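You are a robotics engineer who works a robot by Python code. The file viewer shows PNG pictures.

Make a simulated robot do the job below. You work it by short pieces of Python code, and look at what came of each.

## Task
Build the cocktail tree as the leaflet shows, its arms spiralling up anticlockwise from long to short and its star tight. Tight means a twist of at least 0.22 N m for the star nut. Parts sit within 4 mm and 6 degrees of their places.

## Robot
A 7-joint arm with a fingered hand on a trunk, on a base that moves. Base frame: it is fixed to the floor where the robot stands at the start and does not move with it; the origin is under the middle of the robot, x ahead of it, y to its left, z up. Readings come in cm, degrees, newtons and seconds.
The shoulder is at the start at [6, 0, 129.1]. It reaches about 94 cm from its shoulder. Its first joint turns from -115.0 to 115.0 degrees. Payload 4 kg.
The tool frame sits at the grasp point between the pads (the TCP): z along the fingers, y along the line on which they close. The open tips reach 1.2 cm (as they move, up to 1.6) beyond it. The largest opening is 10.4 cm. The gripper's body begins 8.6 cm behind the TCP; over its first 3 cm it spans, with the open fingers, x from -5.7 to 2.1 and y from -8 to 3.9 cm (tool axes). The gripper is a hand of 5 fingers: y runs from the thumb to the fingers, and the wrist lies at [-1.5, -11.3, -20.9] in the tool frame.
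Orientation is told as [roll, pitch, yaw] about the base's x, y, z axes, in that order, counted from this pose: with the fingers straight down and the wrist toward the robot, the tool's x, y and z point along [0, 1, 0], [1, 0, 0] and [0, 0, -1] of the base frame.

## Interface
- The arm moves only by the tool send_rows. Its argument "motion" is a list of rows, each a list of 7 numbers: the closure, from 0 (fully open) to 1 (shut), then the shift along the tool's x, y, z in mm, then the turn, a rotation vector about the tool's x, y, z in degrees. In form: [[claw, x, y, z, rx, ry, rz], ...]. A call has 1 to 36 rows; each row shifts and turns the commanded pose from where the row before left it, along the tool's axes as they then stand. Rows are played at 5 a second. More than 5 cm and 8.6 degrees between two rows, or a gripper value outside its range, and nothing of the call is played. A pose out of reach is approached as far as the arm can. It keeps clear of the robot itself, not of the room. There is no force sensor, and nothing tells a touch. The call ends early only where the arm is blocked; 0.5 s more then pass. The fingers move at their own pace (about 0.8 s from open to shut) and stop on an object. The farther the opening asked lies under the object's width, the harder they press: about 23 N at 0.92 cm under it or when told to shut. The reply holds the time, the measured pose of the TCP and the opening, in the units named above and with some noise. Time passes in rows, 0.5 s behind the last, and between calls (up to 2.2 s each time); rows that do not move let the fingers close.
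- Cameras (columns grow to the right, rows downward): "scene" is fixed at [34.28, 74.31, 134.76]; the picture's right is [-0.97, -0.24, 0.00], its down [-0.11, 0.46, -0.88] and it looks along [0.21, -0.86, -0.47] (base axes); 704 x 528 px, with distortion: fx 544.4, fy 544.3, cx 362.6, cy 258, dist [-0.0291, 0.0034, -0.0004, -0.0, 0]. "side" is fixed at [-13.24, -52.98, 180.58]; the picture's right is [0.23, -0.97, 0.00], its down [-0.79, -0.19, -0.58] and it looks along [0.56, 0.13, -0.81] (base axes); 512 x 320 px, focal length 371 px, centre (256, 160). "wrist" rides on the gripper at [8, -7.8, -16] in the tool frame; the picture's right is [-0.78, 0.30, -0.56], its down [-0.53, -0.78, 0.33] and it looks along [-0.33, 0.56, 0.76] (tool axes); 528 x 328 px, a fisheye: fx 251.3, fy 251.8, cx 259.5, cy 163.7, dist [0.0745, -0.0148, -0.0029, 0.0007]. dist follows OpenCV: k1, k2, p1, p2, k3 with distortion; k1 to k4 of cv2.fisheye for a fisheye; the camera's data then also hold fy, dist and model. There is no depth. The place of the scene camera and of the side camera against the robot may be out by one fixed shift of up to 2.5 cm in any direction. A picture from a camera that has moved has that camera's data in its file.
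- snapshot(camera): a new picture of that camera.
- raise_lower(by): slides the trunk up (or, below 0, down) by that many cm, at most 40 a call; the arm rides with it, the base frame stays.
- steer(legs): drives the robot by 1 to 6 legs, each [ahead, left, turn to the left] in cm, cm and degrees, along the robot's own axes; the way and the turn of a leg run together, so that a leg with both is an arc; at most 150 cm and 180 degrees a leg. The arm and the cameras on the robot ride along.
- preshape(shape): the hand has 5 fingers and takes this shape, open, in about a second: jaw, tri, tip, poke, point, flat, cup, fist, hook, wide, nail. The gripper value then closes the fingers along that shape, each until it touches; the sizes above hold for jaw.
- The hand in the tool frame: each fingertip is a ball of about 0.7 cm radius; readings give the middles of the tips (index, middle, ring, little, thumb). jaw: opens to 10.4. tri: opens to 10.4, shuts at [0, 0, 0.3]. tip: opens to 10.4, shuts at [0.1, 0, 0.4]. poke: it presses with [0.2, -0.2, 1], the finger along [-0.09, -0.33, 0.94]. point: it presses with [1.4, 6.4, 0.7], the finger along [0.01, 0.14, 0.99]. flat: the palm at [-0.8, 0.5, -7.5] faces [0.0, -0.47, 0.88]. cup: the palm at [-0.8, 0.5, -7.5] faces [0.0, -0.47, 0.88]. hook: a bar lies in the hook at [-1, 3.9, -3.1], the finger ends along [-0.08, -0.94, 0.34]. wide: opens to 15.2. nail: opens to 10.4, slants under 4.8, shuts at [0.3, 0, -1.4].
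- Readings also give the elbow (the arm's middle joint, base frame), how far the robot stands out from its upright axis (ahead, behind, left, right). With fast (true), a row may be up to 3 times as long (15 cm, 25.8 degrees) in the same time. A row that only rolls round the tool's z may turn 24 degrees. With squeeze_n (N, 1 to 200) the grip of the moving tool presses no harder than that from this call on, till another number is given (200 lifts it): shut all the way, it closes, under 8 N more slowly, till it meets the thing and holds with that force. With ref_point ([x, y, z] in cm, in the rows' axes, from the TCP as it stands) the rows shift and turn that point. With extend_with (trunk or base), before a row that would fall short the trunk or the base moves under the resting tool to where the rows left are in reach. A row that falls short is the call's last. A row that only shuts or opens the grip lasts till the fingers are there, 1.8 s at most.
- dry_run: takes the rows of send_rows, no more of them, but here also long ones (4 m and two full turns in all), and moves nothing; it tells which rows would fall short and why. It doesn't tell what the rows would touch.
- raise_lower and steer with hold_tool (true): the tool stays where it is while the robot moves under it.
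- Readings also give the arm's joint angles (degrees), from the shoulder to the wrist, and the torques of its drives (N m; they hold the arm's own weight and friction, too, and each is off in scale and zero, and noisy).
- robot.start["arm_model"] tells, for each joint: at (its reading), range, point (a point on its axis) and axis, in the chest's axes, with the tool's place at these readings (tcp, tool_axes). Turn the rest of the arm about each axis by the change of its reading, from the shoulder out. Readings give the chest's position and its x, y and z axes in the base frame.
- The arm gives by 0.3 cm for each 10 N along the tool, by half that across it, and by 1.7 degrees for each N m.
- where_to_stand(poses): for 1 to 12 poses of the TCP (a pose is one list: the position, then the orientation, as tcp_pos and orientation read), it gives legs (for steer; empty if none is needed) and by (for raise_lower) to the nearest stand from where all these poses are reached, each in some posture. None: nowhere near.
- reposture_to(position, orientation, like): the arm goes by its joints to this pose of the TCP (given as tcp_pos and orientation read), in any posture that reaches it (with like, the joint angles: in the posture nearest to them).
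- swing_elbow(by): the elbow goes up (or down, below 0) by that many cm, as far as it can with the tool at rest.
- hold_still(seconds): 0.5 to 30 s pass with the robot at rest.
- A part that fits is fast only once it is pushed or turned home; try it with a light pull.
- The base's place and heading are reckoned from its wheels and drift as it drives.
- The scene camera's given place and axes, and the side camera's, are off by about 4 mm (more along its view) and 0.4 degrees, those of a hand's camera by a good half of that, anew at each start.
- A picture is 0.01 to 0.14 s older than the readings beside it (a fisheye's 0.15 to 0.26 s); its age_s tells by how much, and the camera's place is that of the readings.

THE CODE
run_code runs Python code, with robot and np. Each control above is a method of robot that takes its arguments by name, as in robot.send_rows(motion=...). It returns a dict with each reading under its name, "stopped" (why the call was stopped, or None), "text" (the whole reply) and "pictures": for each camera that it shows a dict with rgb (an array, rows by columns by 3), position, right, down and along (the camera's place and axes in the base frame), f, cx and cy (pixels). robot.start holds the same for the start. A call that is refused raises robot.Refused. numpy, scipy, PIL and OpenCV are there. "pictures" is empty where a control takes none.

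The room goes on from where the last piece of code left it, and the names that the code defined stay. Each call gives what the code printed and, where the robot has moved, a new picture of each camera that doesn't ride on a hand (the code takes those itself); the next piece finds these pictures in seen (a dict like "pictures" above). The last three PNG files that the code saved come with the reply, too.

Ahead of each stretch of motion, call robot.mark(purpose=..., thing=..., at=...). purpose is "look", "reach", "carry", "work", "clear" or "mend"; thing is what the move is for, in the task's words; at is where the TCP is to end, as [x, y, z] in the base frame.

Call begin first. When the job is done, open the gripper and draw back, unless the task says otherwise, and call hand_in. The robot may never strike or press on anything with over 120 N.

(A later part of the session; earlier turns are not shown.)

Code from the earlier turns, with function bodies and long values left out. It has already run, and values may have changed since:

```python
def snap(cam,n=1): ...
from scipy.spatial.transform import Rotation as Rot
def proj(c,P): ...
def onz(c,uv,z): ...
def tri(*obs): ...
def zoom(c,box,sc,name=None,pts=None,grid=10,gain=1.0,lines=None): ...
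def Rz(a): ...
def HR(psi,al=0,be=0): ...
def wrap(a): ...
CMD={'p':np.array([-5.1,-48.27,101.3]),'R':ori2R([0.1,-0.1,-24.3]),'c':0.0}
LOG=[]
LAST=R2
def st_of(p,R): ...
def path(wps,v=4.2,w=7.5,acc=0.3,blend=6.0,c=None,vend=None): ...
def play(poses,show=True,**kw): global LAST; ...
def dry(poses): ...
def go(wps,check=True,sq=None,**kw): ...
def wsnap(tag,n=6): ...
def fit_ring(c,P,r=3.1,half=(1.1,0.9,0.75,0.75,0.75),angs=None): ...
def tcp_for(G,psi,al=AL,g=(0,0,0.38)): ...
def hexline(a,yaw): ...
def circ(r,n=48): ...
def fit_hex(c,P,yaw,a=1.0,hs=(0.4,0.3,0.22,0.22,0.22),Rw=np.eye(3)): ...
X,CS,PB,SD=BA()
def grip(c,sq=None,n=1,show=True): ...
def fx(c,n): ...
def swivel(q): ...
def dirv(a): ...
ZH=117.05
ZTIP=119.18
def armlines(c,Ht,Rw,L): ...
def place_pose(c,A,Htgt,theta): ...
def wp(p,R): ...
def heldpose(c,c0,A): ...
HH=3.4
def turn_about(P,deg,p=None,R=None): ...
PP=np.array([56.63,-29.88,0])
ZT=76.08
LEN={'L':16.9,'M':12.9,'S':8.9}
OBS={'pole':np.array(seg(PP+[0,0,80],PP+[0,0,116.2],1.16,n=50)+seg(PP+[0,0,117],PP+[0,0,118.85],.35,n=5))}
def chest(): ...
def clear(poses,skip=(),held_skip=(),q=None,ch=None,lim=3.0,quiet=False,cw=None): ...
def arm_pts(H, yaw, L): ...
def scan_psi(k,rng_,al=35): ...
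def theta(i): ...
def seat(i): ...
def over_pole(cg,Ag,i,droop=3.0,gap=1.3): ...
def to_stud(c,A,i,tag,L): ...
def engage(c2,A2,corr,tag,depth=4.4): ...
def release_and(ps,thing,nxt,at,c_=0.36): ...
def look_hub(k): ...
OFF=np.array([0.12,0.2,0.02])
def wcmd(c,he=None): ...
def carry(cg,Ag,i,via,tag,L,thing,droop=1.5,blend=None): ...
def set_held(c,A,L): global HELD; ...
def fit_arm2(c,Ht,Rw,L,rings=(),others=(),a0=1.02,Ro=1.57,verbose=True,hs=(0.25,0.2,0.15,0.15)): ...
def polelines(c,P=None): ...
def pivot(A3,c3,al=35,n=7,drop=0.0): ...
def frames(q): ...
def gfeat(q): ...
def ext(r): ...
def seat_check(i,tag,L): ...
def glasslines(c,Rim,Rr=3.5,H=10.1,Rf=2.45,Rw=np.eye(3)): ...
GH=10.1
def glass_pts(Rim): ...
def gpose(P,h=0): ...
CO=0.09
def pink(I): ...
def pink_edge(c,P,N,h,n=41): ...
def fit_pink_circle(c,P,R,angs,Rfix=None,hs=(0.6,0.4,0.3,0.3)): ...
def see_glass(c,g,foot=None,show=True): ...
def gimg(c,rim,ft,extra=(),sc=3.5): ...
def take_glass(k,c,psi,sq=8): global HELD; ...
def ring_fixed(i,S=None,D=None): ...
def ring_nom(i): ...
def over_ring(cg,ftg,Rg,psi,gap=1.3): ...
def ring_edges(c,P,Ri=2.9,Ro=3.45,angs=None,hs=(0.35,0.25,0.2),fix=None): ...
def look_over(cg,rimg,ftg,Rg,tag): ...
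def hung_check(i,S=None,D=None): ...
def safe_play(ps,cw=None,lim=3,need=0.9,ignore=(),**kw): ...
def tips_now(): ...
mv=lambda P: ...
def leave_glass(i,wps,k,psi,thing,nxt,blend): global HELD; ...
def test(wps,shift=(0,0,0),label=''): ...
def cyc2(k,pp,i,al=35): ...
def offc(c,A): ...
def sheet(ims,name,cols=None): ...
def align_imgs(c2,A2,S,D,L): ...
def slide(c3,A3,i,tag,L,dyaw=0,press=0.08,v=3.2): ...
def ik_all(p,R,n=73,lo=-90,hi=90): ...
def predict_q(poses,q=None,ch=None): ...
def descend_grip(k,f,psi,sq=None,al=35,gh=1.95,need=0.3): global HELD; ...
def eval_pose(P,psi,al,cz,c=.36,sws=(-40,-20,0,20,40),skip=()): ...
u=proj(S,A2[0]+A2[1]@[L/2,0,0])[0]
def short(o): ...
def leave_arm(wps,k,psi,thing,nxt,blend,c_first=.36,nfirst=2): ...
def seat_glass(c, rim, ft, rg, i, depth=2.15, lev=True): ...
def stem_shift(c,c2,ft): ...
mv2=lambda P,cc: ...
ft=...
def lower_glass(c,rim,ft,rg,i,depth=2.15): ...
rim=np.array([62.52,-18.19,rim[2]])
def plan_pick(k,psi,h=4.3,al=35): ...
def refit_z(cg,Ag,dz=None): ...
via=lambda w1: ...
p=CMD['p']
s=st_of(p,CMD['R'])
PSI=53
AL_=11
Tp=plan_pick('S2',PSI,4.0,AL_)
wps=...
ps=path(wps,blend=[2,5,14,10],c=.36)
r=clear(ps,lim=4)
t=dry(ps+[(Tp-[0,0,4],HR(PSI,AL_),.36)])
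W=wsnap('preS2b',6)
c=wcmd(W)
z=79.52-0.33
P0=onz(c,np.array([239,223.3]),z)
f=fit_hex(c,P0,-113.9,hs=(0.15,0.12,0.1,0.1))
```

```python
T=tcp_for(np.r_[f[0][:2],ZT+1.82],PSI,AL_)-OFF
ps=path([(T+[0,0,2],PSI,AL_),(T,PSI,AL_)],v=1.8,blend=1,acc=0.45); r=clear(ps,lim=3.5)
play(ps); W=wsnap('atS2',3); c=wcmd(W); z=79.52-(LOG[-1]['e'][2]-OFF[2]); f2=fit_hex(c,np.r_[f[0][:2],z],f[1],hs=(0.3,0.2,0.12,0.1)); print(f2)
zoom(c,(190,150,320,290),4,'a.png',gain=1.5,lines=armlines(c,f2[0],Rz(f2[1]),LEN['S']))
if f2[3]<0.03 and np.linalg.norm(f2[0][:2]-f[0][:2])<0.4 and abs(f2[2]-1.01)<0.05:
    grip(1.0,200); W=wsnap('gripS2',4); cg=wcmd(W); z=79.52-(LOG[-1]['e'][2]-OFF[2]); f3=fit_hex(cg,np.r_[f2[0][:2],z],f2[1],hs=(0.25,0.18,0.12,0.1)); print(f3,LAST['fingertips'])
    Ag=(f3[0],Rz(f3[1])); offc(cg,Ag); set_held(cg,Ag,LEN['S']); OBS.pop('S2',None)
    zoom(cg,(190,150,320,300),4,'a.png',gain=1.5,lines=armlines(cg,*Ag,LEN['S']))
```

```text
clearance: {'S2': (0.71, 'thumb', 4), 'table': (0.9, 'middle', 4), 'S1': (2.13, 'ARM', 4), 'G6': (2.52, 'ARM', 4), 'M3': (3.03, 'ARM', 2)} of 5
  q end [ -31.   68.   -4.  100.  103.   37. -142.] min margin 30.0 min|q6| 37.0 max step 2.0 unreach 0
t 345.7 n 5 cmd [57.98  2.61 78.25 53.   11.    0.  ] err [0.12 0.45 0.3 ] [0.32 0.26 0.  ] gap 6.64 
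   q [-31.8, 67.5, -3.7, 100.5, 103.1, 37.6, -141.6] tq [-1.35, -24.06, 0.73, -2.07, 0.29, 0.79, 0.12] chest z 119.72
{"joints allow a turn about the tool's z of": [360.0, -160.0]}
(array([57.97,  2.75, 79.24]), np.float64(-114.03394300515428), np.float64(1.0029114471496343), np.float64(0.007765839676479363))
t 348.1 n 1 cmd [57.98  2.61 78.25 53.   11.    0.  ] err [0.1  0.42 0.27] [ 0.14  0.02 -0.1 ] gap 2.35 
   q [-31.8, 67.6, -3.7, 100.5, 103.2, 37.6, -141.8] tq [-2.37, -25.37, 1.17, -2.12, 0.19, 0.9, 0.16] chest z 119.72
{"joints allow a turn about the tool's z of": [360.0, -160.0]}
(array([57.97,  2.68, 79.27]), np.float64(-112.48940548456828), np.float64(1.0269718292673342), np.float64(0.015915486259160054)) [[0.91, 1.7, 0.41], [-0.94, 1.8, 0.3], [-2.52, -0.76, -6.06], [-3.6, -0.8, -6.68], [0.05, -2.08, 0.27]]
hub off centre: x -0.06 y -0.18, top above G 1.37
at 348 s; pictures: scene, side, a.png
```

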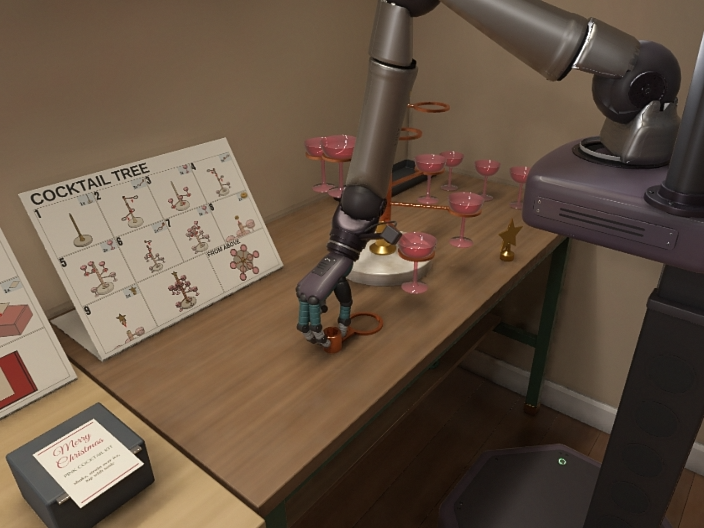

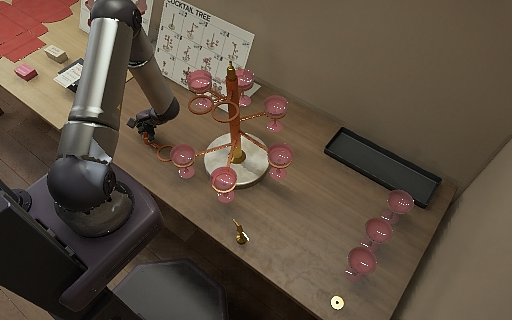

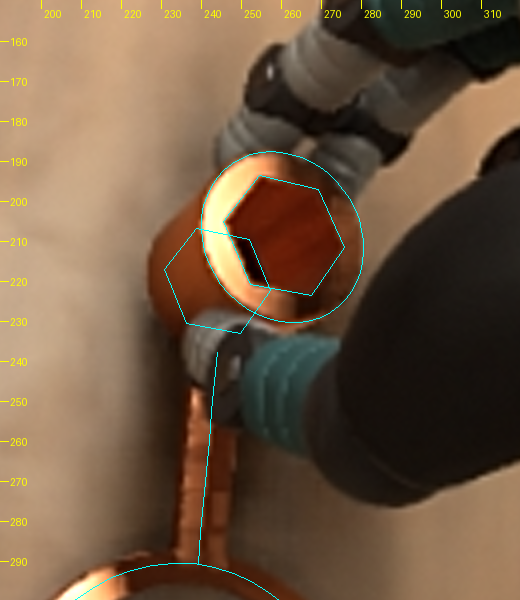

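```python
Ag=(Ag[0],Rz(-113.2))
via=lambda w1:[(CMD['p']+[0,2.0,16],PSI,AL_),(np.r_[57.5,1,121],PSI,AL_),(w1[0]+[0.5,11,3.5],w1[1],AL_)]
c,A,S,D=carry(cg,Ag,8,via,'S2',LEN['S'],'third short arm',droop=0.3,blend=[8,16,8,2.5]); offc(c,A); print(LAST['elbow'],swivel(LAST['joint angles']))
```

```text
(array([ 56.63, -29.94, 122.86]), np.float64(50.24356505486077), np.float64(10.928296326720291), np.float64(0.2967212336278437))
clearance: {'table*': (0.27, 'held', 0), 'pole*': (1.43, 'held', 20), 'table': (1.62, 'middle', 0), 'S1': (2.44, 'ARM', 0), 'pole': (2.53, 'middle', 20), 'G6': (2.62, 'ARM', 0), 'M3': (3.13, 'ARM', 0)} of 21
  q end [ -9.  27. -34.  80.  49.  94. -98.] min margin 21.0 min|q6| 36.0 max step 9.0 unreach 0
every row is in reach
t 352.8 n 21 cmd [ 56.63 -29.94 122.86  50.24  10.93   0.3 ] err [0.26 0.18 0.01] [ 0.42 -0.26  0.1 ] gap 2.16 
   q [-10.1, 26.6, -34.3, 80.9, 50.0, 93.8, -98.6] tq [-1.98, -20.86, -1.4, -5.75, 1.08, 0.34, 0.1] chest z 119.73
{"joints allow a turn about the tool's z of": [200.0, -40.0]}
[[0.9, 1.61, 0.42], [-0.95, 1.83, 0.39], [-2.5, -0.49, -6.51], [-3.66, -0.59, -7.11], [-0.12, -2.13, 0.3]]
hub top [ 56.87 -30.01 123.89] yaw,droop,roll [-114.65  -15.44   -7.55] da 0.137 cost 7.2 n 33
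hub off centre: x -0.34 y -0.13, top above G 1.38
[31.17, -16.29, 151.18] -16.38255738928482
at 353 s; pictures: scene, side, a.png
```

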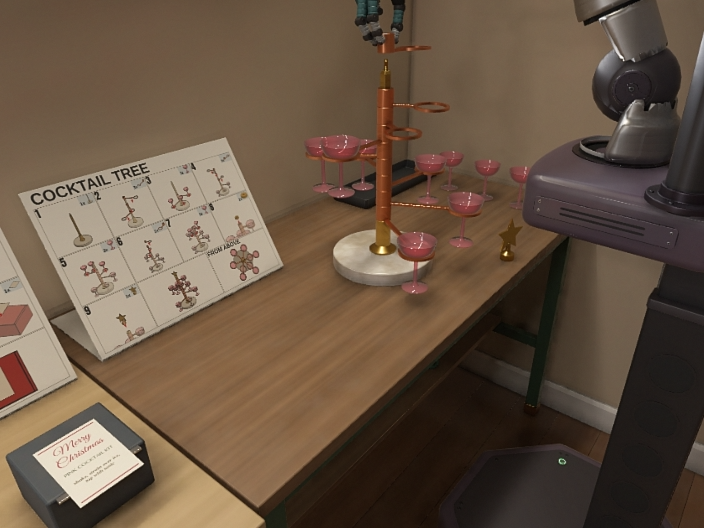

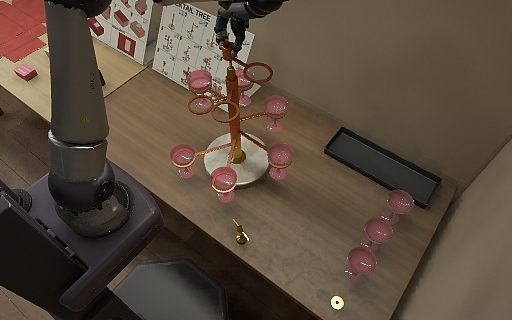

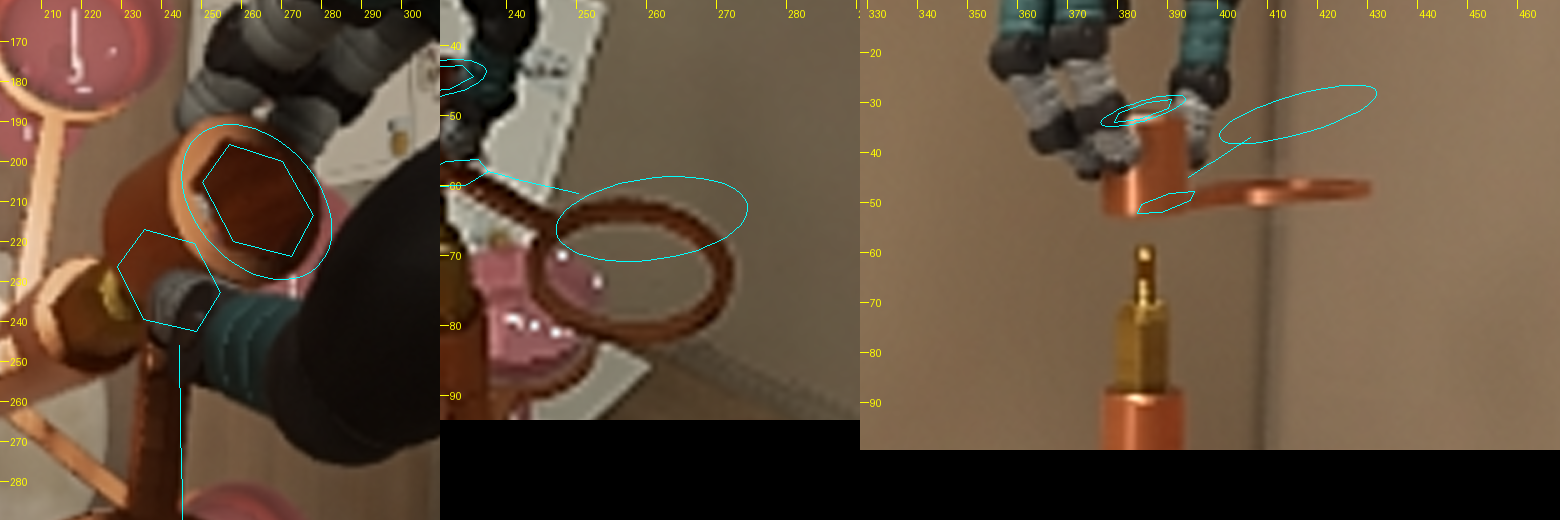

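```python
L=LEN['S']; Ah=heldpose(c,cg,Ag); print(Ah[0],Rot.from_matrix(Ah[1]).as_euler('ZYX',degrees=True))
Rc=Ah[0]+Ah[1]@[L,0,-3.18]; a=fit_ring(D,Rc); print(a,Rc, proj(D,a[0]), proj(D,Rc), proj(S,Rc))
u2=proj(D,Rc)[0]
sheet([zoom(c,(205,175,300,270),7,gain=1.6),zoom(c,(205,175,300,270),7,gain=1.6,lines=armlines(c,*Ah,L)+[proj(c,Ah[0]+(circ(1.57)-[0,0,HH])@Ah[1].T)])],'a.png')
sheet([zoom(D,(215,35,280,95),10,gain=1.3,lines=armlines(D,*Ah,L)),zoom(S,(365,20,440,80),10,gain=1.3,lines=armlines(S,*Ah,L))],'b.png')
```

```text
[ 56.62 -29.87 123.88] [-115.9   -0.3   -0. ]
(array([ 52.46, -37.69, 120.75]), np.float64(3.170198498932718), np.float64(0.03974680762175223), np.int64(51)) [ 52.73 -37.89 120.75] [[257.56  72.48]] [[258.65  71.87]] [[414.23  45.58]]
at 353 s; pictures: a.png, b.png
```

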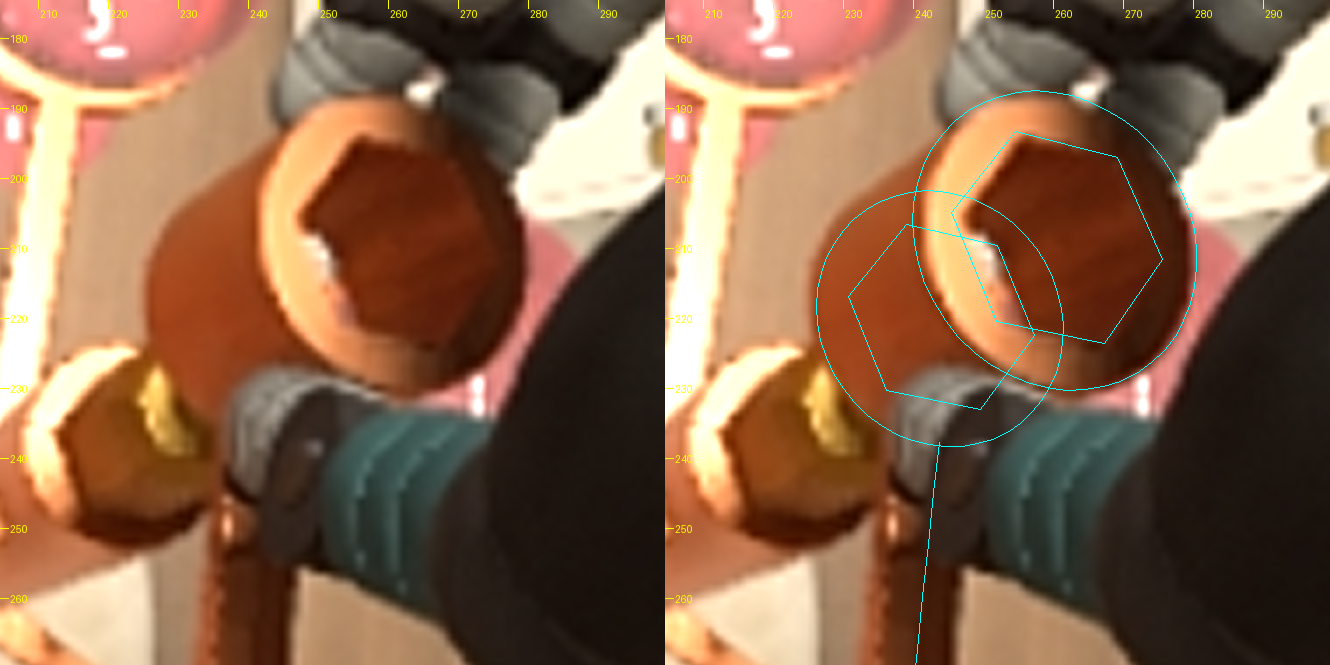

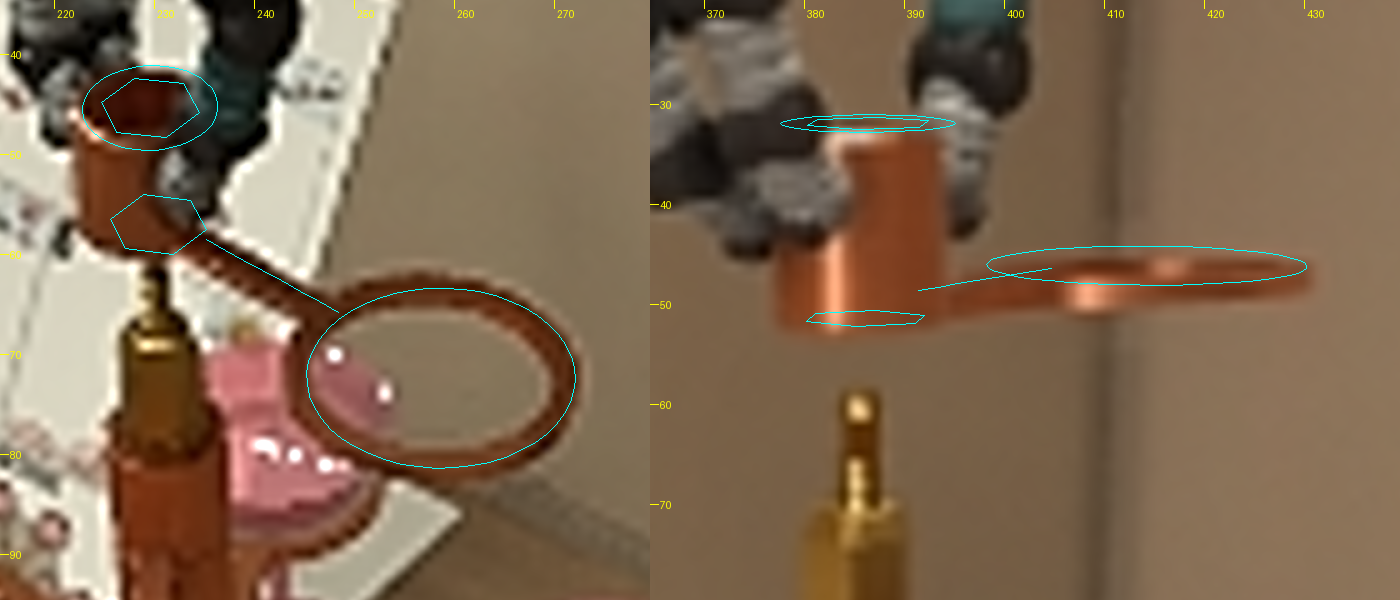

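```python
A_=fit_arm2(c,*Ah,L,rings=((D,np.array([258.5,72.5])),(S,np.array([415.2,46.7]))),hs=(0.12,0.1,0.1))
hx=hexline(1.02,0)[:6]; print(proj(c,Ah[0]+hx@Ah[1].T).round(1), proj(c,Ah[0]+(hx-[0,0,HH])@Ah[1].T).round(1))
sheet([zoom(c,(205,175,300,270),7,gain=1.6,lines=armlines(c,*A_,L)+[proj(c,A_[0]+(circ(1.57)-[0,0,HH])@A_[1].T)]),zoom(c,(180,220,300,328),6,gain=1.6,lines=armlines(c,*A_,L))],'a.png')
sheet([zoom(D,(215,35,280,95),10,gain=1.3,lines=armlines(D,*A_,L)),zoom(S,(365,20,440,80),10,gain=1.3,lines=armlines(S,*A_,L))],'b.png')
```

```text
hub top [ 56.72 -29.93 123.86] yaw,droop,roll [-115.81   -0.08   -5.46] d [ 0.02 -0.01] cost 38.8 [(0, 26), (2, 12), (3, 8)]
[[267.3 223.5]
 [275.5 211.7]
 [269.2 197.1]
 [254.7 193.5]
 [245.7 204.9]
 [252.1 220.4]] [[249.6 232.9]
 [257.2 222.5]
 [251.9 209.8]
 [239.1 206.8]
 [230.9 216.9]
 [236.2 230.3]]
at 353 s; pictures: a.png, b.png
```

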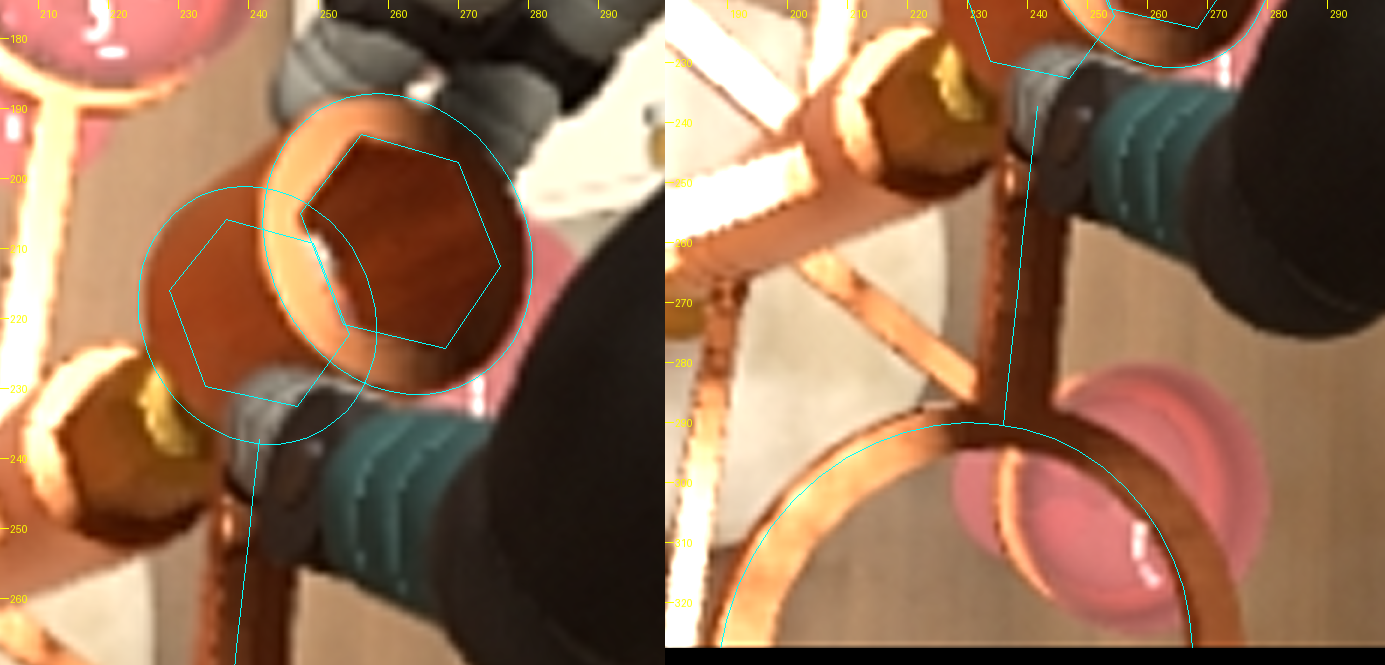

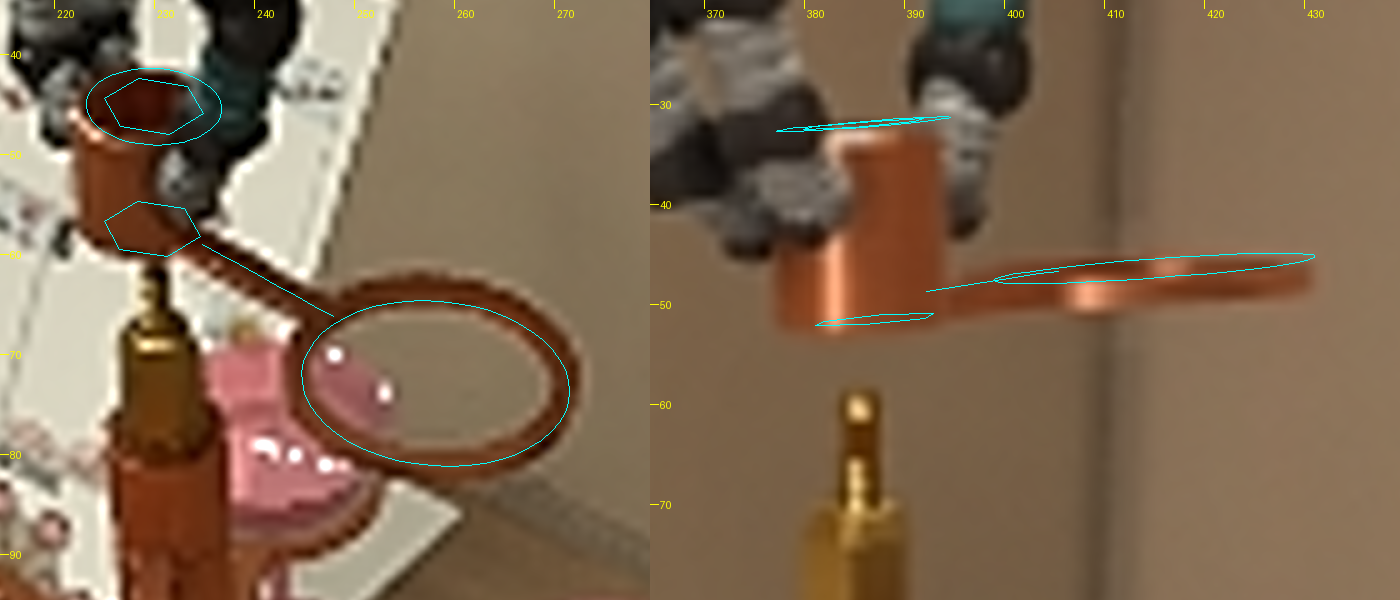

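```python
A=(np.array([56.70,-29.92,123.87]),Rot.from_euler('ZYX',[-114.8,0.3,-3.6],degrees=True).as_matrix())
dP=np.array([-0.10,-0.02,0])
pa,Ra=place_pose(c,A,PP+dP+[0,0,ZTIP+0.5+HH],theta(8)); pb,Rb_=place_pose(c,A,PP+dP+[0,0,ZH+0.4+HH],theta(8))
go([wp(pa,Ra),wp(pb,Rb_)],v=1.3,w=3,blend=0.5,acc=0.5)
W=wsnap('inS2',4); c2=wcmd(W); A2=heldpose(c2,c,A); S=fx(snap('scene',6),'s'); D=fx(snap('side',6),'d')
hub7=lambda cc:[proj(cc,PP+dP+[0,0,seat(8)]+circ(1.57))]
bot=lambda cc:[proj(cc,A2[0]+(circ(1.57)-[0,0,HH])@A2[1].T)]
sheet([zoom(c2,(200,175,295,270),7,gain=1.5,lines=armlines(c2,*A2,L)+bot(c2)+hub7(c2)),zoom(D,(212,48,252,98),13.3,gain=1.4),zoom(S,(365,40,410,95),12,gain=1.3)],'a.png')
sheet([zoom(D,(215,45,280,105),10,gain=1.3,lines=armlines(D,*A2,L)+hub7(D)),zoom(S,(365,40,440,100),10,gain=1.3,lines=armlines(S,*A2,L)+hub7(S))],'b.png')
```

```text
t 354.2 n 5 cmd [ 56.51 -29.95 119.84  49.24   7.37  -0.35] err [0.25 0.29 0.19] [ 0.49 -0.13 -0.19] gap 2.15 
   q [-10.8, 25.3, -33.9, 87.3, 50.8, 86.5, -103.0] tq [-1.57, -19.14, -0.99, -6.09, 1.21, 0.41, 0.18] chest z 119.73
{"joints allow a turn about the tool's z of": [210.0, -60.0]}
at 354 s; pictures: scene, side, a.png, b.png
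```

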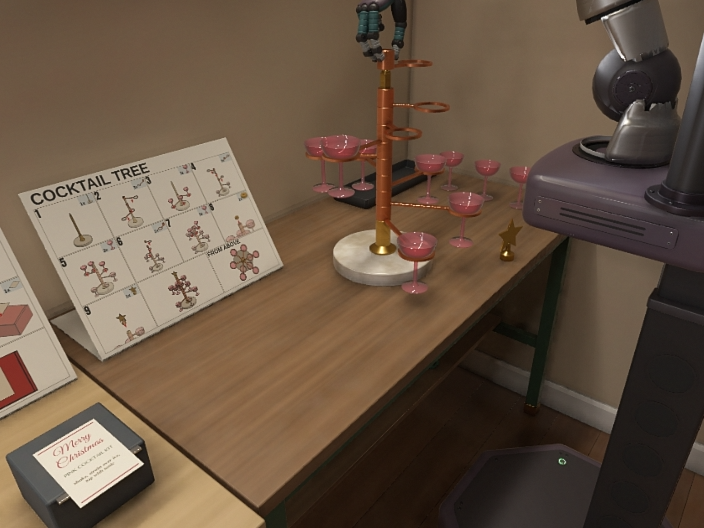

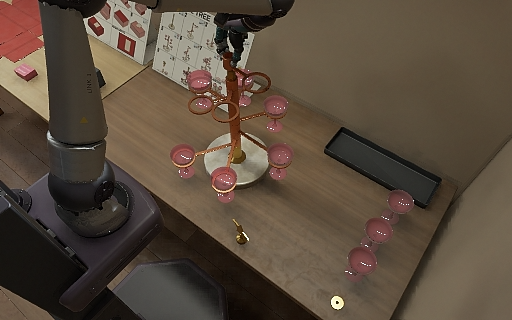

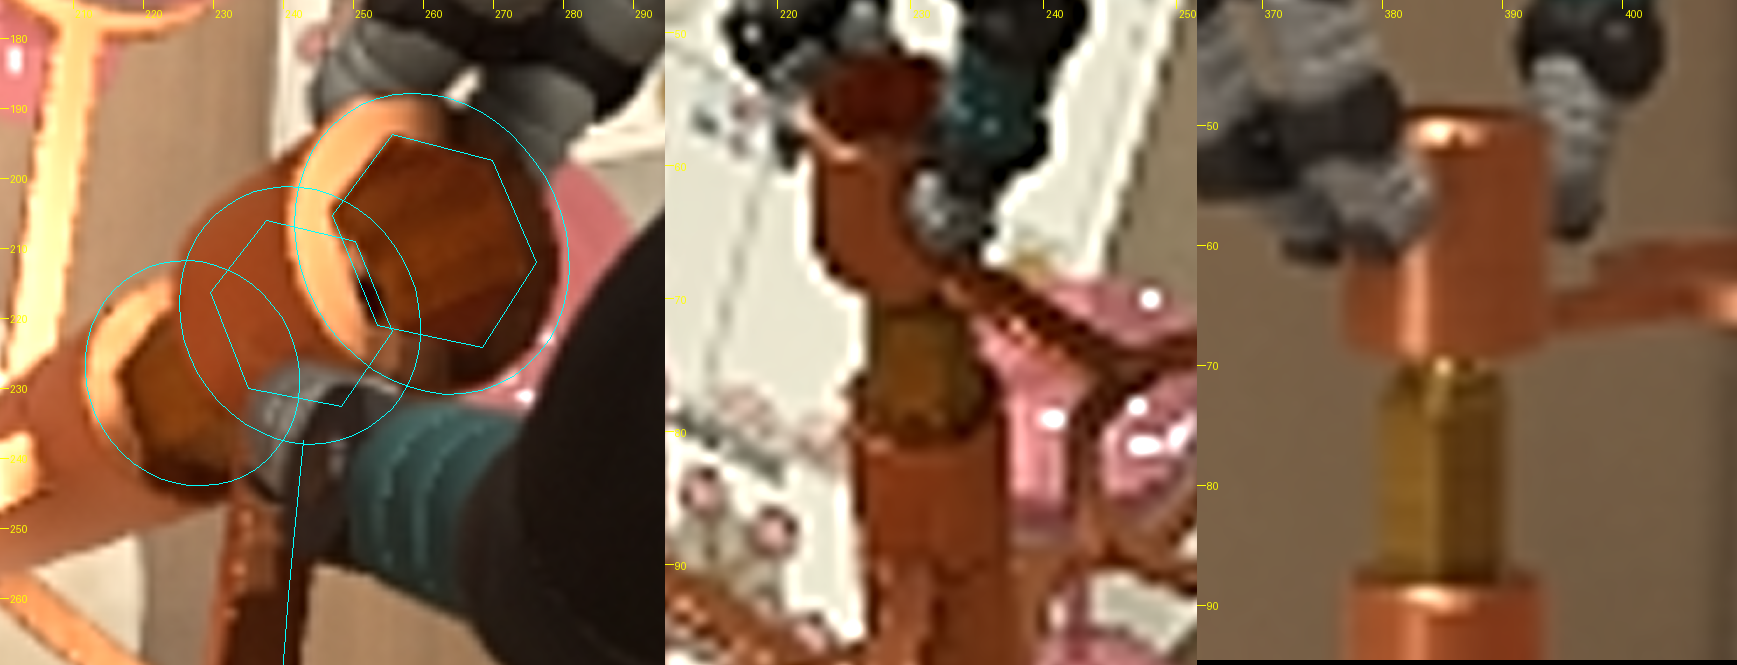

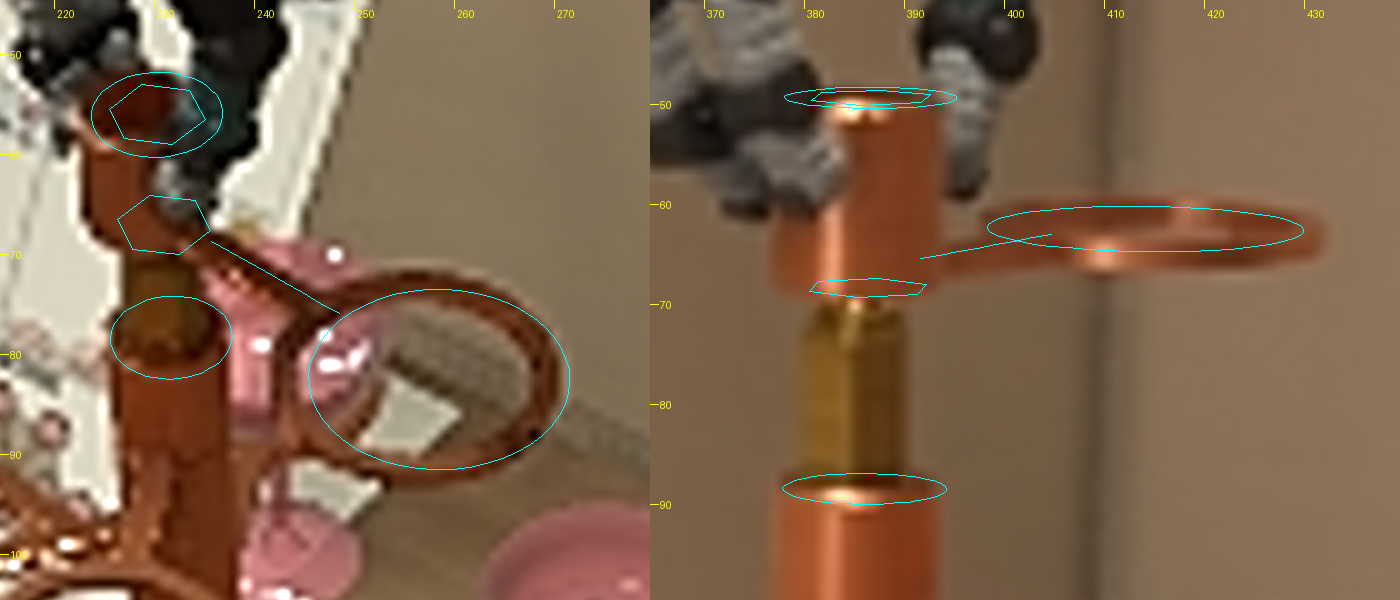

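```python
Rc=A2[0]+A2[1]@[L,0,-3.18]
a=fit_ring(D,Rc); b=fit_ring(S,Rc+[-.3,.1,0]); print(Rc,a,b)
try: print(ring_edges(c2,Rc+[0,0,.22]))
except Exception as e: print(e)
P,e=tri((S,np.array([415.7,63.3])+[1.0,-0.3]),(D,proj(D,a[0])[0]+[1.3,0])); d=P-A2[0]; print(P,e,np.degrees(np.arctan2(d[1],d[0])),np.hypot(*d[:2]))
ims=[]
for yw in (-115.9,-118.5):
    At=(A2[0]+[-.06,.02,0],Rz(yw)); Rc_=At[0]+At[1]@[L,0,-2.96]
    ims.append(zoom(c2,(175,180,290,328),5.5,gain=1.6,lines=armlines(c2,*At,L)[:1]+[proj(c2,Rc_+circ(r)) for r in (2.9,3.45)]+[proj(c2,At[0]+np.array([[2,s_,-2.96],[5.5,s_,-2.96]])@At[1].T) for s_ in (-.45,.45)]))
sheet(ims,'a.png')
```

```text
[ 52.64 -37.9  117.67] (array([ 52.43, -37.29, 117.67]), np.float64(3.220291158304408), np.float64(0.03664259427778104), np.int64(52)) (array([ 52.34, -37.8 , 117.67]), 3.1, 9, 0)
(array([ 52.1 , -37.92, 117.67]), np.float64(3.360274922936418), 9, 0)
[ 52.2  -37.63 117.67] [array([-0.7, -0.8]), array([-0.1,  0.9])] -119.22684776714802 8.861260871419088
at 354 s; pictures: a.png
```

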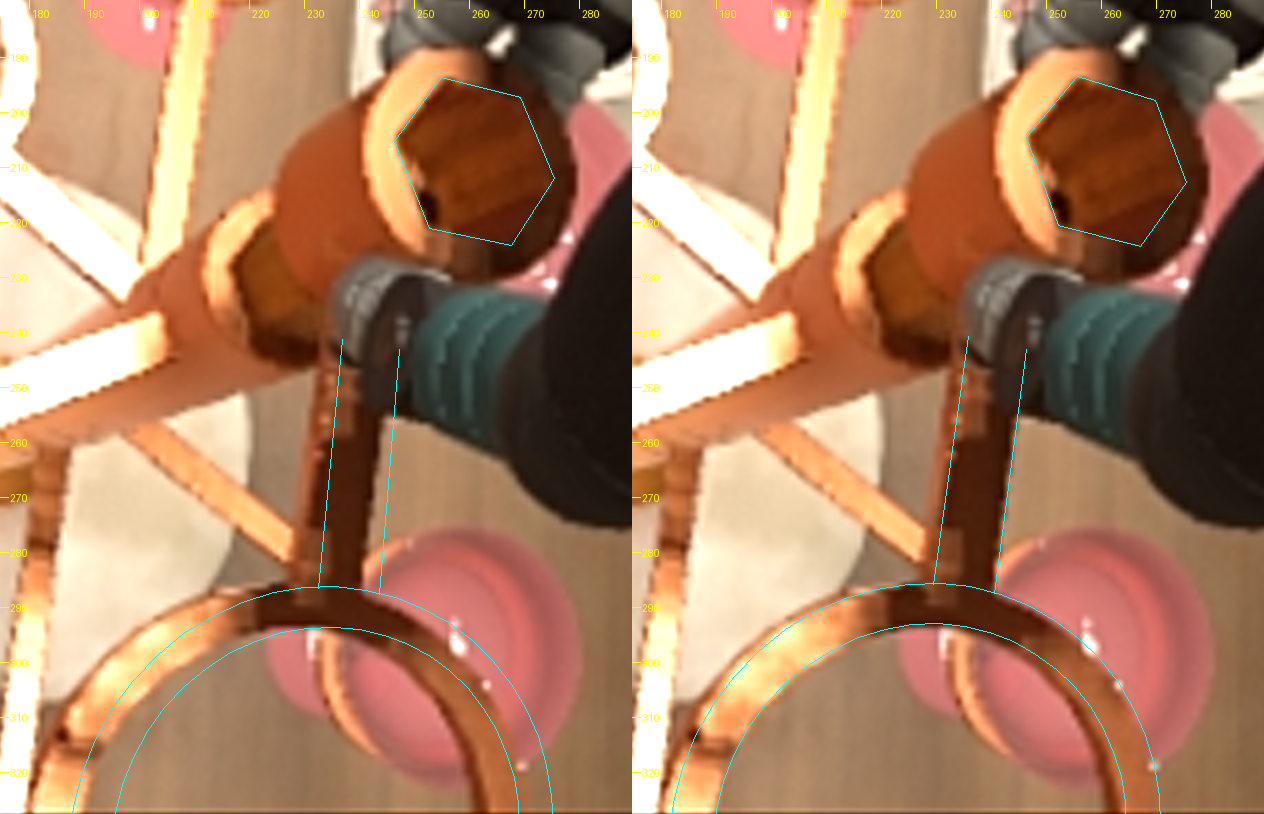

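```python
Hc=A2[0]+[-.06,.02,0]-OFF; p,R=turn_about(Hc,2.8); p=p+[0.08,-0.21,0]
play([(p-[0,0,dz],R,1.0) for dz in (0.05,0.4,0.9,1.5,2.2,2.9,3.5,3.85)]); print(ext(LAST)[0],LAST['fingertips'])
W=wsnap('seatS2',3); c4=wcmd(W); S=fx(snap('scene',6),'s'); D=fx(snap('side',6),'d')
Rg=PP+[0,0,seat(8)+.22]+L*dirv(theta(8)); a=fit_ring(D,Rg); d=a[0]-PP; print('ring',a,'r %.2f yaw err %.2f'%(np.hypot(*d[:2]),wrap(np.degrees(np.arctan2(d[1],d[0]))-theta(8))))
sheet([zoom(S,(355,45,440,125),7,gain=1.3),zoom(c4,(200,165,300,265),5.6,gain=1.4)],'a.png')
```

```text
t 356.4 n 8 cmd [ 56.59 -30.16 115.99  52.04   7.37  -0.35] err [0.33 0.24 0.28] [ 0.44 -0.18 -0.19] gap 2.14 
   q [-9.0, 28.9, -31.9, 88.7, 51.5, 84.7, -108.7] tq [-3.18, -17.06, -0.47, -4.33, 0.84, -0.08, 0.09] chest z 119.74
{"joints allow a turn about the tool's z of": [220.0, -70.0]}
[-2.4  -0.86  6.09  0.02 -0.17 -0.04] [[0.82, 1.71, 0.31], [-0.95, 1.83, 0.39], [-2.5, -0.49, -6.51], [-3.66, -0.59, -7.11], [0.02, -2.01, 0.21]]
ring (array([ 52.98, -37.68, 113.97]), np.float64(3.370755380123014), np.float64(0.036876955683767705), np.int64(28)) r 8.61 yaw err 0.84
at 356 s; pictures: scene, side, a.png
```

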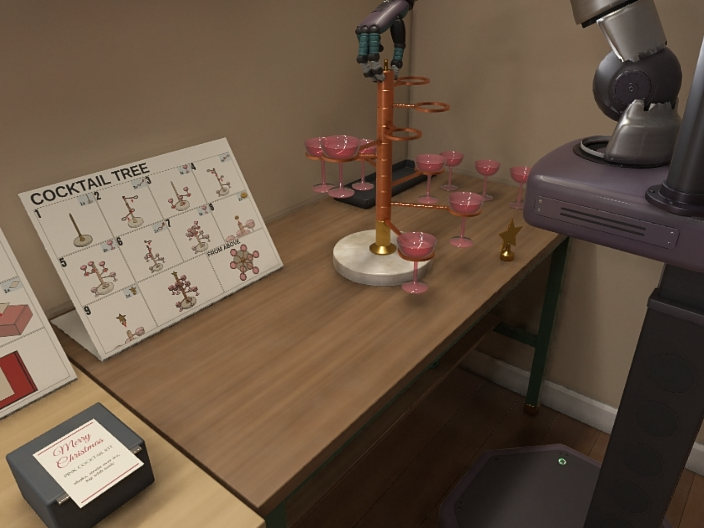

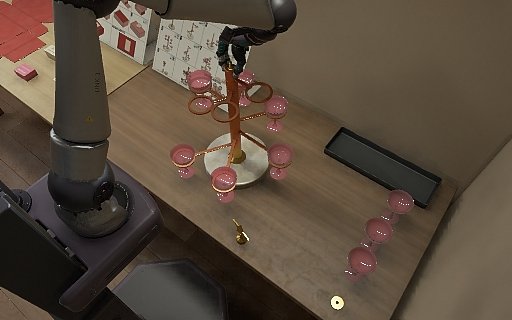

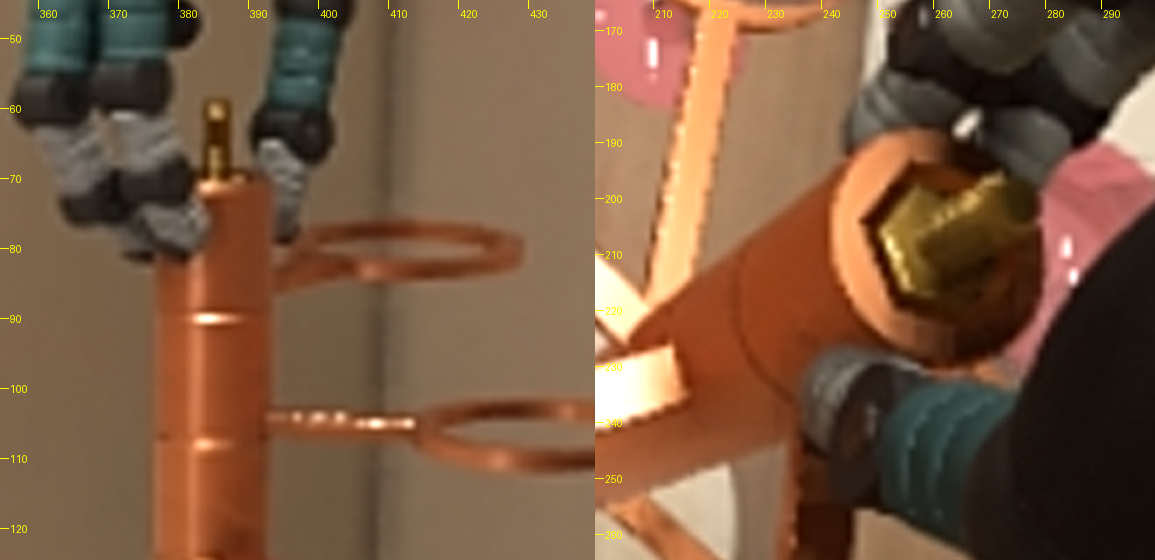

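```python
HELD=None; OBS['S2']=arm_pts(PP+[0,0,seat(8)],theta(8),LEN['S']); GD=0.7
own={6:'S1',7:'S3',8:'S2'}
def scan_ring(i,psis,extra={}):
    OBS.update(extra)
    for psi in psis:
        o=[]
        for dz in (0,2,4,7,10):
            P=ring_nom(i)+[0,0,2.47-GD+.37+dz]; o.append(eval_pose(P,psi,0,119.7,c=CO,skip=(own[i],) if dz==0 else (),sws=(-25,)))
        b=min((x[1] for x in o)); print(i,psi,b,'d',o[0][0],o[-1][0],'q6',[x[2][2] if len(x)>2 else None for x in (o[0],o[-1])],'arm',min(x[2][1][0] for x in o if len(x)>2))
    for k in extra: OBS.pop(k)
g7=glass_pts(ring_nom(6)+[0,0,2.47]); g8=glass_pts(ring_nom(7)+[0,0,2.47])
scan_ring(6,range(-40,60,10)); scan_ring(7,range(10,110,10),{'G7':g7}); scan_ring(8,range(-40,130,15),{'G7':g7,'G8':g8})
for k in ('g13','g23','g33'):
    for psi in (-100,-84,-69,-54,-39,-24,-9,6,21,36):
        print(k,psi,short(eval_pose(gpose(PB[k])+OFF,psi,0,119.7,c=CO,skip=(k,),sws=(-30,0,30))))
```

```text
6 -40 (0.9, 'S2', 'middle') d 28.3 33.3 q6 [14, 33] arm 18.5
6 -30 (1.4, 'S2', 'middle') d 27.8 32.8 q6 [16, 33] arm 18.0
6 -20 (1.9, 'S3', 'little') d 27.7 32.8 q6 [23, 36] arm 17.4
6 -10 (1.6, 'S2', 'palm') d 28.1 33.1 q6 [31, 42] arm 16.8
6 0 (1.2, 'S2', 'little') d 28.9 33.8 q6 [39, 49] arm 16.3
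6 10 (1.1, 'S2', 'little') d 30.1 34.8 q6 [47, 57] arm 15.5
6 20 (1.4, 'S2', 'little') d 31.6 36.1 q6 [54, 64] arm 14.6
6 30 (0.8, 'S3', 'thumb') d 33.3 37.6 q6 [61, 70] arm 13.7
6 40 (-0.2, 'S3', 'thumb') d 35.1 39.3 q6 [67, 76] arm 12.6
6 50 (-0.9, 'S3', 'thumb') d 37.0 41.0 q6 [72, 82] arm 11.6
7 10 (0.8, 'S2', 'middle') d 33.0 38.3 q6 [60, 70] arm 19.2
7 20 (0.9, 'S2', 'middle') d 34.7 39.8 q6 [66, 77] arm 18.6
7 30 (1.4, 'S2', 'middle') d 36.6 41.4 q6 [72, 83] arm 18.0
7 40 (1.9, 'S2', 'little') d 38.4 43.0 q6 [77, 88] arm 17.4
7 50 (1.9, 'G7', 'index') d 40.3 44.7 q6 [82, 93] arm 16.8
7 60 (1.9, 'G7', 'middle') d 42.0 46.3 q6 [86, 98] arm 16.3
7 70 (1.9, 'S2', 'little') d 43.7 47.8 q6 [90, 102] arm 15.8
7 80 (1.8, 'S2', 'little') d 45.2 49.2 q6 [93, 106] arm 15.5
7 90 (0.8, 'S2', 'thumb') d 46.6 50.4 q6 [96, 109] arm 15.3
7 100 (-0.2, 'S2', 'thumb') d 47.7 51.5 q6 [99, 112] arm 15.1
8 -40 (2.0, 'G8', 'thumb') d 37.5 43.0 q6 [30, 45] arm 18.3
8 -25 (2.3, 'G8', 'thumb') d 38.1 43.5 q6 [39, 51] arm 19.4
8 -10 (3.1, 'G8', 'thumb') d 39.5 44.8 q6 [50, 61] arm 20.5
8 5 (3.2, 'S2', 'middle') d 41.6 46.7 q6 [61, 71] arm 21.3
8 20 (3.2, 'S2', 'index') d 44.2 49.0 q6 [71, 81] arm 21.9
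8 35 (2.1, 'S2', 'index') d 46.9 51.5 q6 [80, 90] arm 21.9
8 50 (1.3, 'pole', 'index') d 49.7 54.0 q6 [88, 99] arm 21.9
8 65 (1.4, 'S2', 'middle') d 52.3 56.4 q6 [96, 107] arm 21.5
8 80 (1.4, 'S2', 'middle') d 54.6 58.5 q6 [102, 114] arm 20.6
8 95 (2.0, 'G8', 'index') d 56.4 60.2 q6 [107, 120] arm 19.6
8 110 (1.9, 'G8', 'index') d 57.8 61.5 q6 [111, 124] arm 18.5
8 125 (1.9, 'G8', 'middle') d 58.6 62.2 q6 [113, 127] arm 17.6
g13 -100 (51.1, (5.4, 'g23', 'index'), [(-30, 16.1, 5), (0, 20.9, 14), (30, 20.9, 34)])
g13 -84 (50.7, (3.8, 'g23', 'index'), [(-30, 18.1, 17), (0, 21.8, 5), (30, 21.8, 22)])
g13 -69 (51.4, (2.4, 'g23', 'index'), [(-30, 19.9, 28), (0, 22.5, 9), (30, 22.5, 11)])
g13 -54 (52.8, (1.1, 'g23', 'index'), [(-30, 20.8, 38), (0, 23.1, 18), (30, 23.1, 5)])
g13 -39 (55.0, (0.4, 'g23', 'index'), [(-30, 21.3, 47), (0, 23.3, 29), (30, 23.3, 17)])
g13 -24 (57.6, (0.3, 'g23', 'index'), [(-30, 21.6, 56), (0, 23.4, 40), (30, 23.4, 30)])
g13 -9 (60.5, (0.2, 'g23', 'middle'), [(-30, 21.7, 65), (0, 23.2, 52), (30, 23.2, 44)])
g13 6 (63.4, (0.8, 'g23', 'middle'), [(-30, 21.7, 74), (0, 22.8, 64), (30, 22.8, 58)])
g13 21 (66.1, (1.9, 'g23', 'middle'), [(-30, 21.6, 84), (0, 22.1, 76), (30, 22.1, 73)])
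g13 36 (68.6, (3.3, 'g23', 'middle'), [(-30, 21.3, 94), (0, 21.3, 89), (30, 21.3, 88)])
g23 -100 (57.5, (3.8, 'g13', 'little'), [(-30, 11.4, 13), (0, 17.4, 21), (30, 17.4, 38)])
g23 -84 (56.7, (4.2, 'g13', 'ring'), [(-30, 13.3, 12), (0, 17.6, 9), (30, 17.6, 26)])
g23 -69 (56.8, (3.2, 'g13', 'thumb'), [(-30, 15.1, 21), (0, 16.9, 4), (30, 16.9, 16)])
g23 -54 (57.9, (1.7, 'g13', 'thumb'), [(-30, 16.6, 31), (0, 16.6, 15), (30, 16.6, 11)])
g23 -39 (59.7, (0.6, 'g13', 'thumb'), [(-30, 16.6, 42), (0, 16.6, 27), (30, 16.6, 19)])
g23 -24 (62.1, (0.0, 'g13', 'thumb'), [(-30, 16.7, 52), (0, 16.7, 39), (30, 16.7, 33)])
g23 -9 (64.9, (0.2, 'g13', 'thumb'), [(-30, 16.6, 63), (0, 16.6, 53), (30, 16.6, 48)])
g23 6 (67.8, (1.2, 'g13', 'thumb'), [(-30, 16.8, 74), (0, 16.8, 68), (30, 16.8, 65)])
g23 21 (70.7, (2.5, 'g13', 'thumb'), [])
g23 36 (73.3, (4.0, 'g13', 'thumb'), [])
g33 -100 (67.2, (5.2, 'g23', 'little'), [(-30, 7.9, 36), (0, 11.9, 38), (30, 15.1, 45)])
g33 -84 (66.0, (5.5, 'g23', 'thumb'), [(-30, 9.4, 26), (0, 14.1, 26), (30, 17.4, 34)])
g33 -69 (65.7, (4.0, 'g23', 'thumb'), [(-30, 11.0, 25), (0, 16.0, 21), (30, 16.8, 26)])
g33 -54 (66.4, (2.7, 'g23', 'thumb'), [(-30, 12.6, 31), (0, 16.6, 25), (30, 16.6, 26)])
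g33 -39 (67.9, (1.9, 'g23', 'thumb'), [(-30, 14.3, 42), (0, 16.7, 36), (30, 16.7, 34)])
g33 -24 (70.1, (1.7, 'g23', 'thumb'), [])
g33 -9 (72.7, (2.2, 'g23', 'thumb'), [])
g33 6 (75.6, (3.3, 'g23', 'thumb'), [])
g33 21 (78.5, (4.7, 'g23', 'thumb'), [])
g33 36 (81.3, (6.2, 'g23', 'thumb'), [])
at 356 s; pictures: none, as the robot has not moved
```

```python
p=CMD['p']; s=st_of(p,CMD['R']); PSI=27; GD=0.68
c=leave_arm([(p+[0,0,6.5],s[3],s[4]),(np.r_[44,-50,119],40,3)],'g13',PSI,'third short arm','seventh glass',[3.5,14,10],nfirst=4)
rim,ft=see_glass(c,np.r_[PB['g13'][:2],ZT+GH]); u=proj(c,PB['cap'])[0]; print(u,LAST['elbow'])
sheet([gimg(c,rim[0],ft[0]),zoom(c,(u[0]-35,u[1]-35,u[0]+35,u[1]+35),8,gain=1.2)],'a.png')
```

```text
clearance: {'wallR': (-1.16, 'wrist', 19), 'S2': (1.47, 'thumb', 0), 'g13': (1.94, 'index', 19), 'pole': (1.95, 'index', 0), 'S3': (2.97, 'middle', 0)} of 20
  q end [  54.   85.  -36.   35.   68.   91. -132.] min margin 18.0 min|q6| 85.0 max step 7.0 unreach 0
clearance: {'wallR': (-1.16, 'wrist', 0), 'g13': (0.84, 'index', 0), 'g23': (2.34, 'middle', 0)} of 1
  q end [  57.   87.  -27.   32.   61.   88. -131.] min margin 27.0 min|q6| 88.0 max step 0 unreach 0
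Traceback (most recent call last):
  File "code147", line 2, in <module>
    c=leave_arm([(p+[0,0,6.5],s[3],s[4]),(np.r_[44,-50,119],40,3)],'g13',PSI,'third short arm','seventh glass',[3.5,14,10],nfirst=4)
  File "code107", line 5, in leave_arm
    if not t.startswith('every') or min(v[0] for v in r.values())<0.45: raise RuntimeError(t)
                                                                        ^^^^^^^^^^^^^^^^^^^^^
RuntimeError: every row is in reach
at 356 s; pictures: scene, side
```

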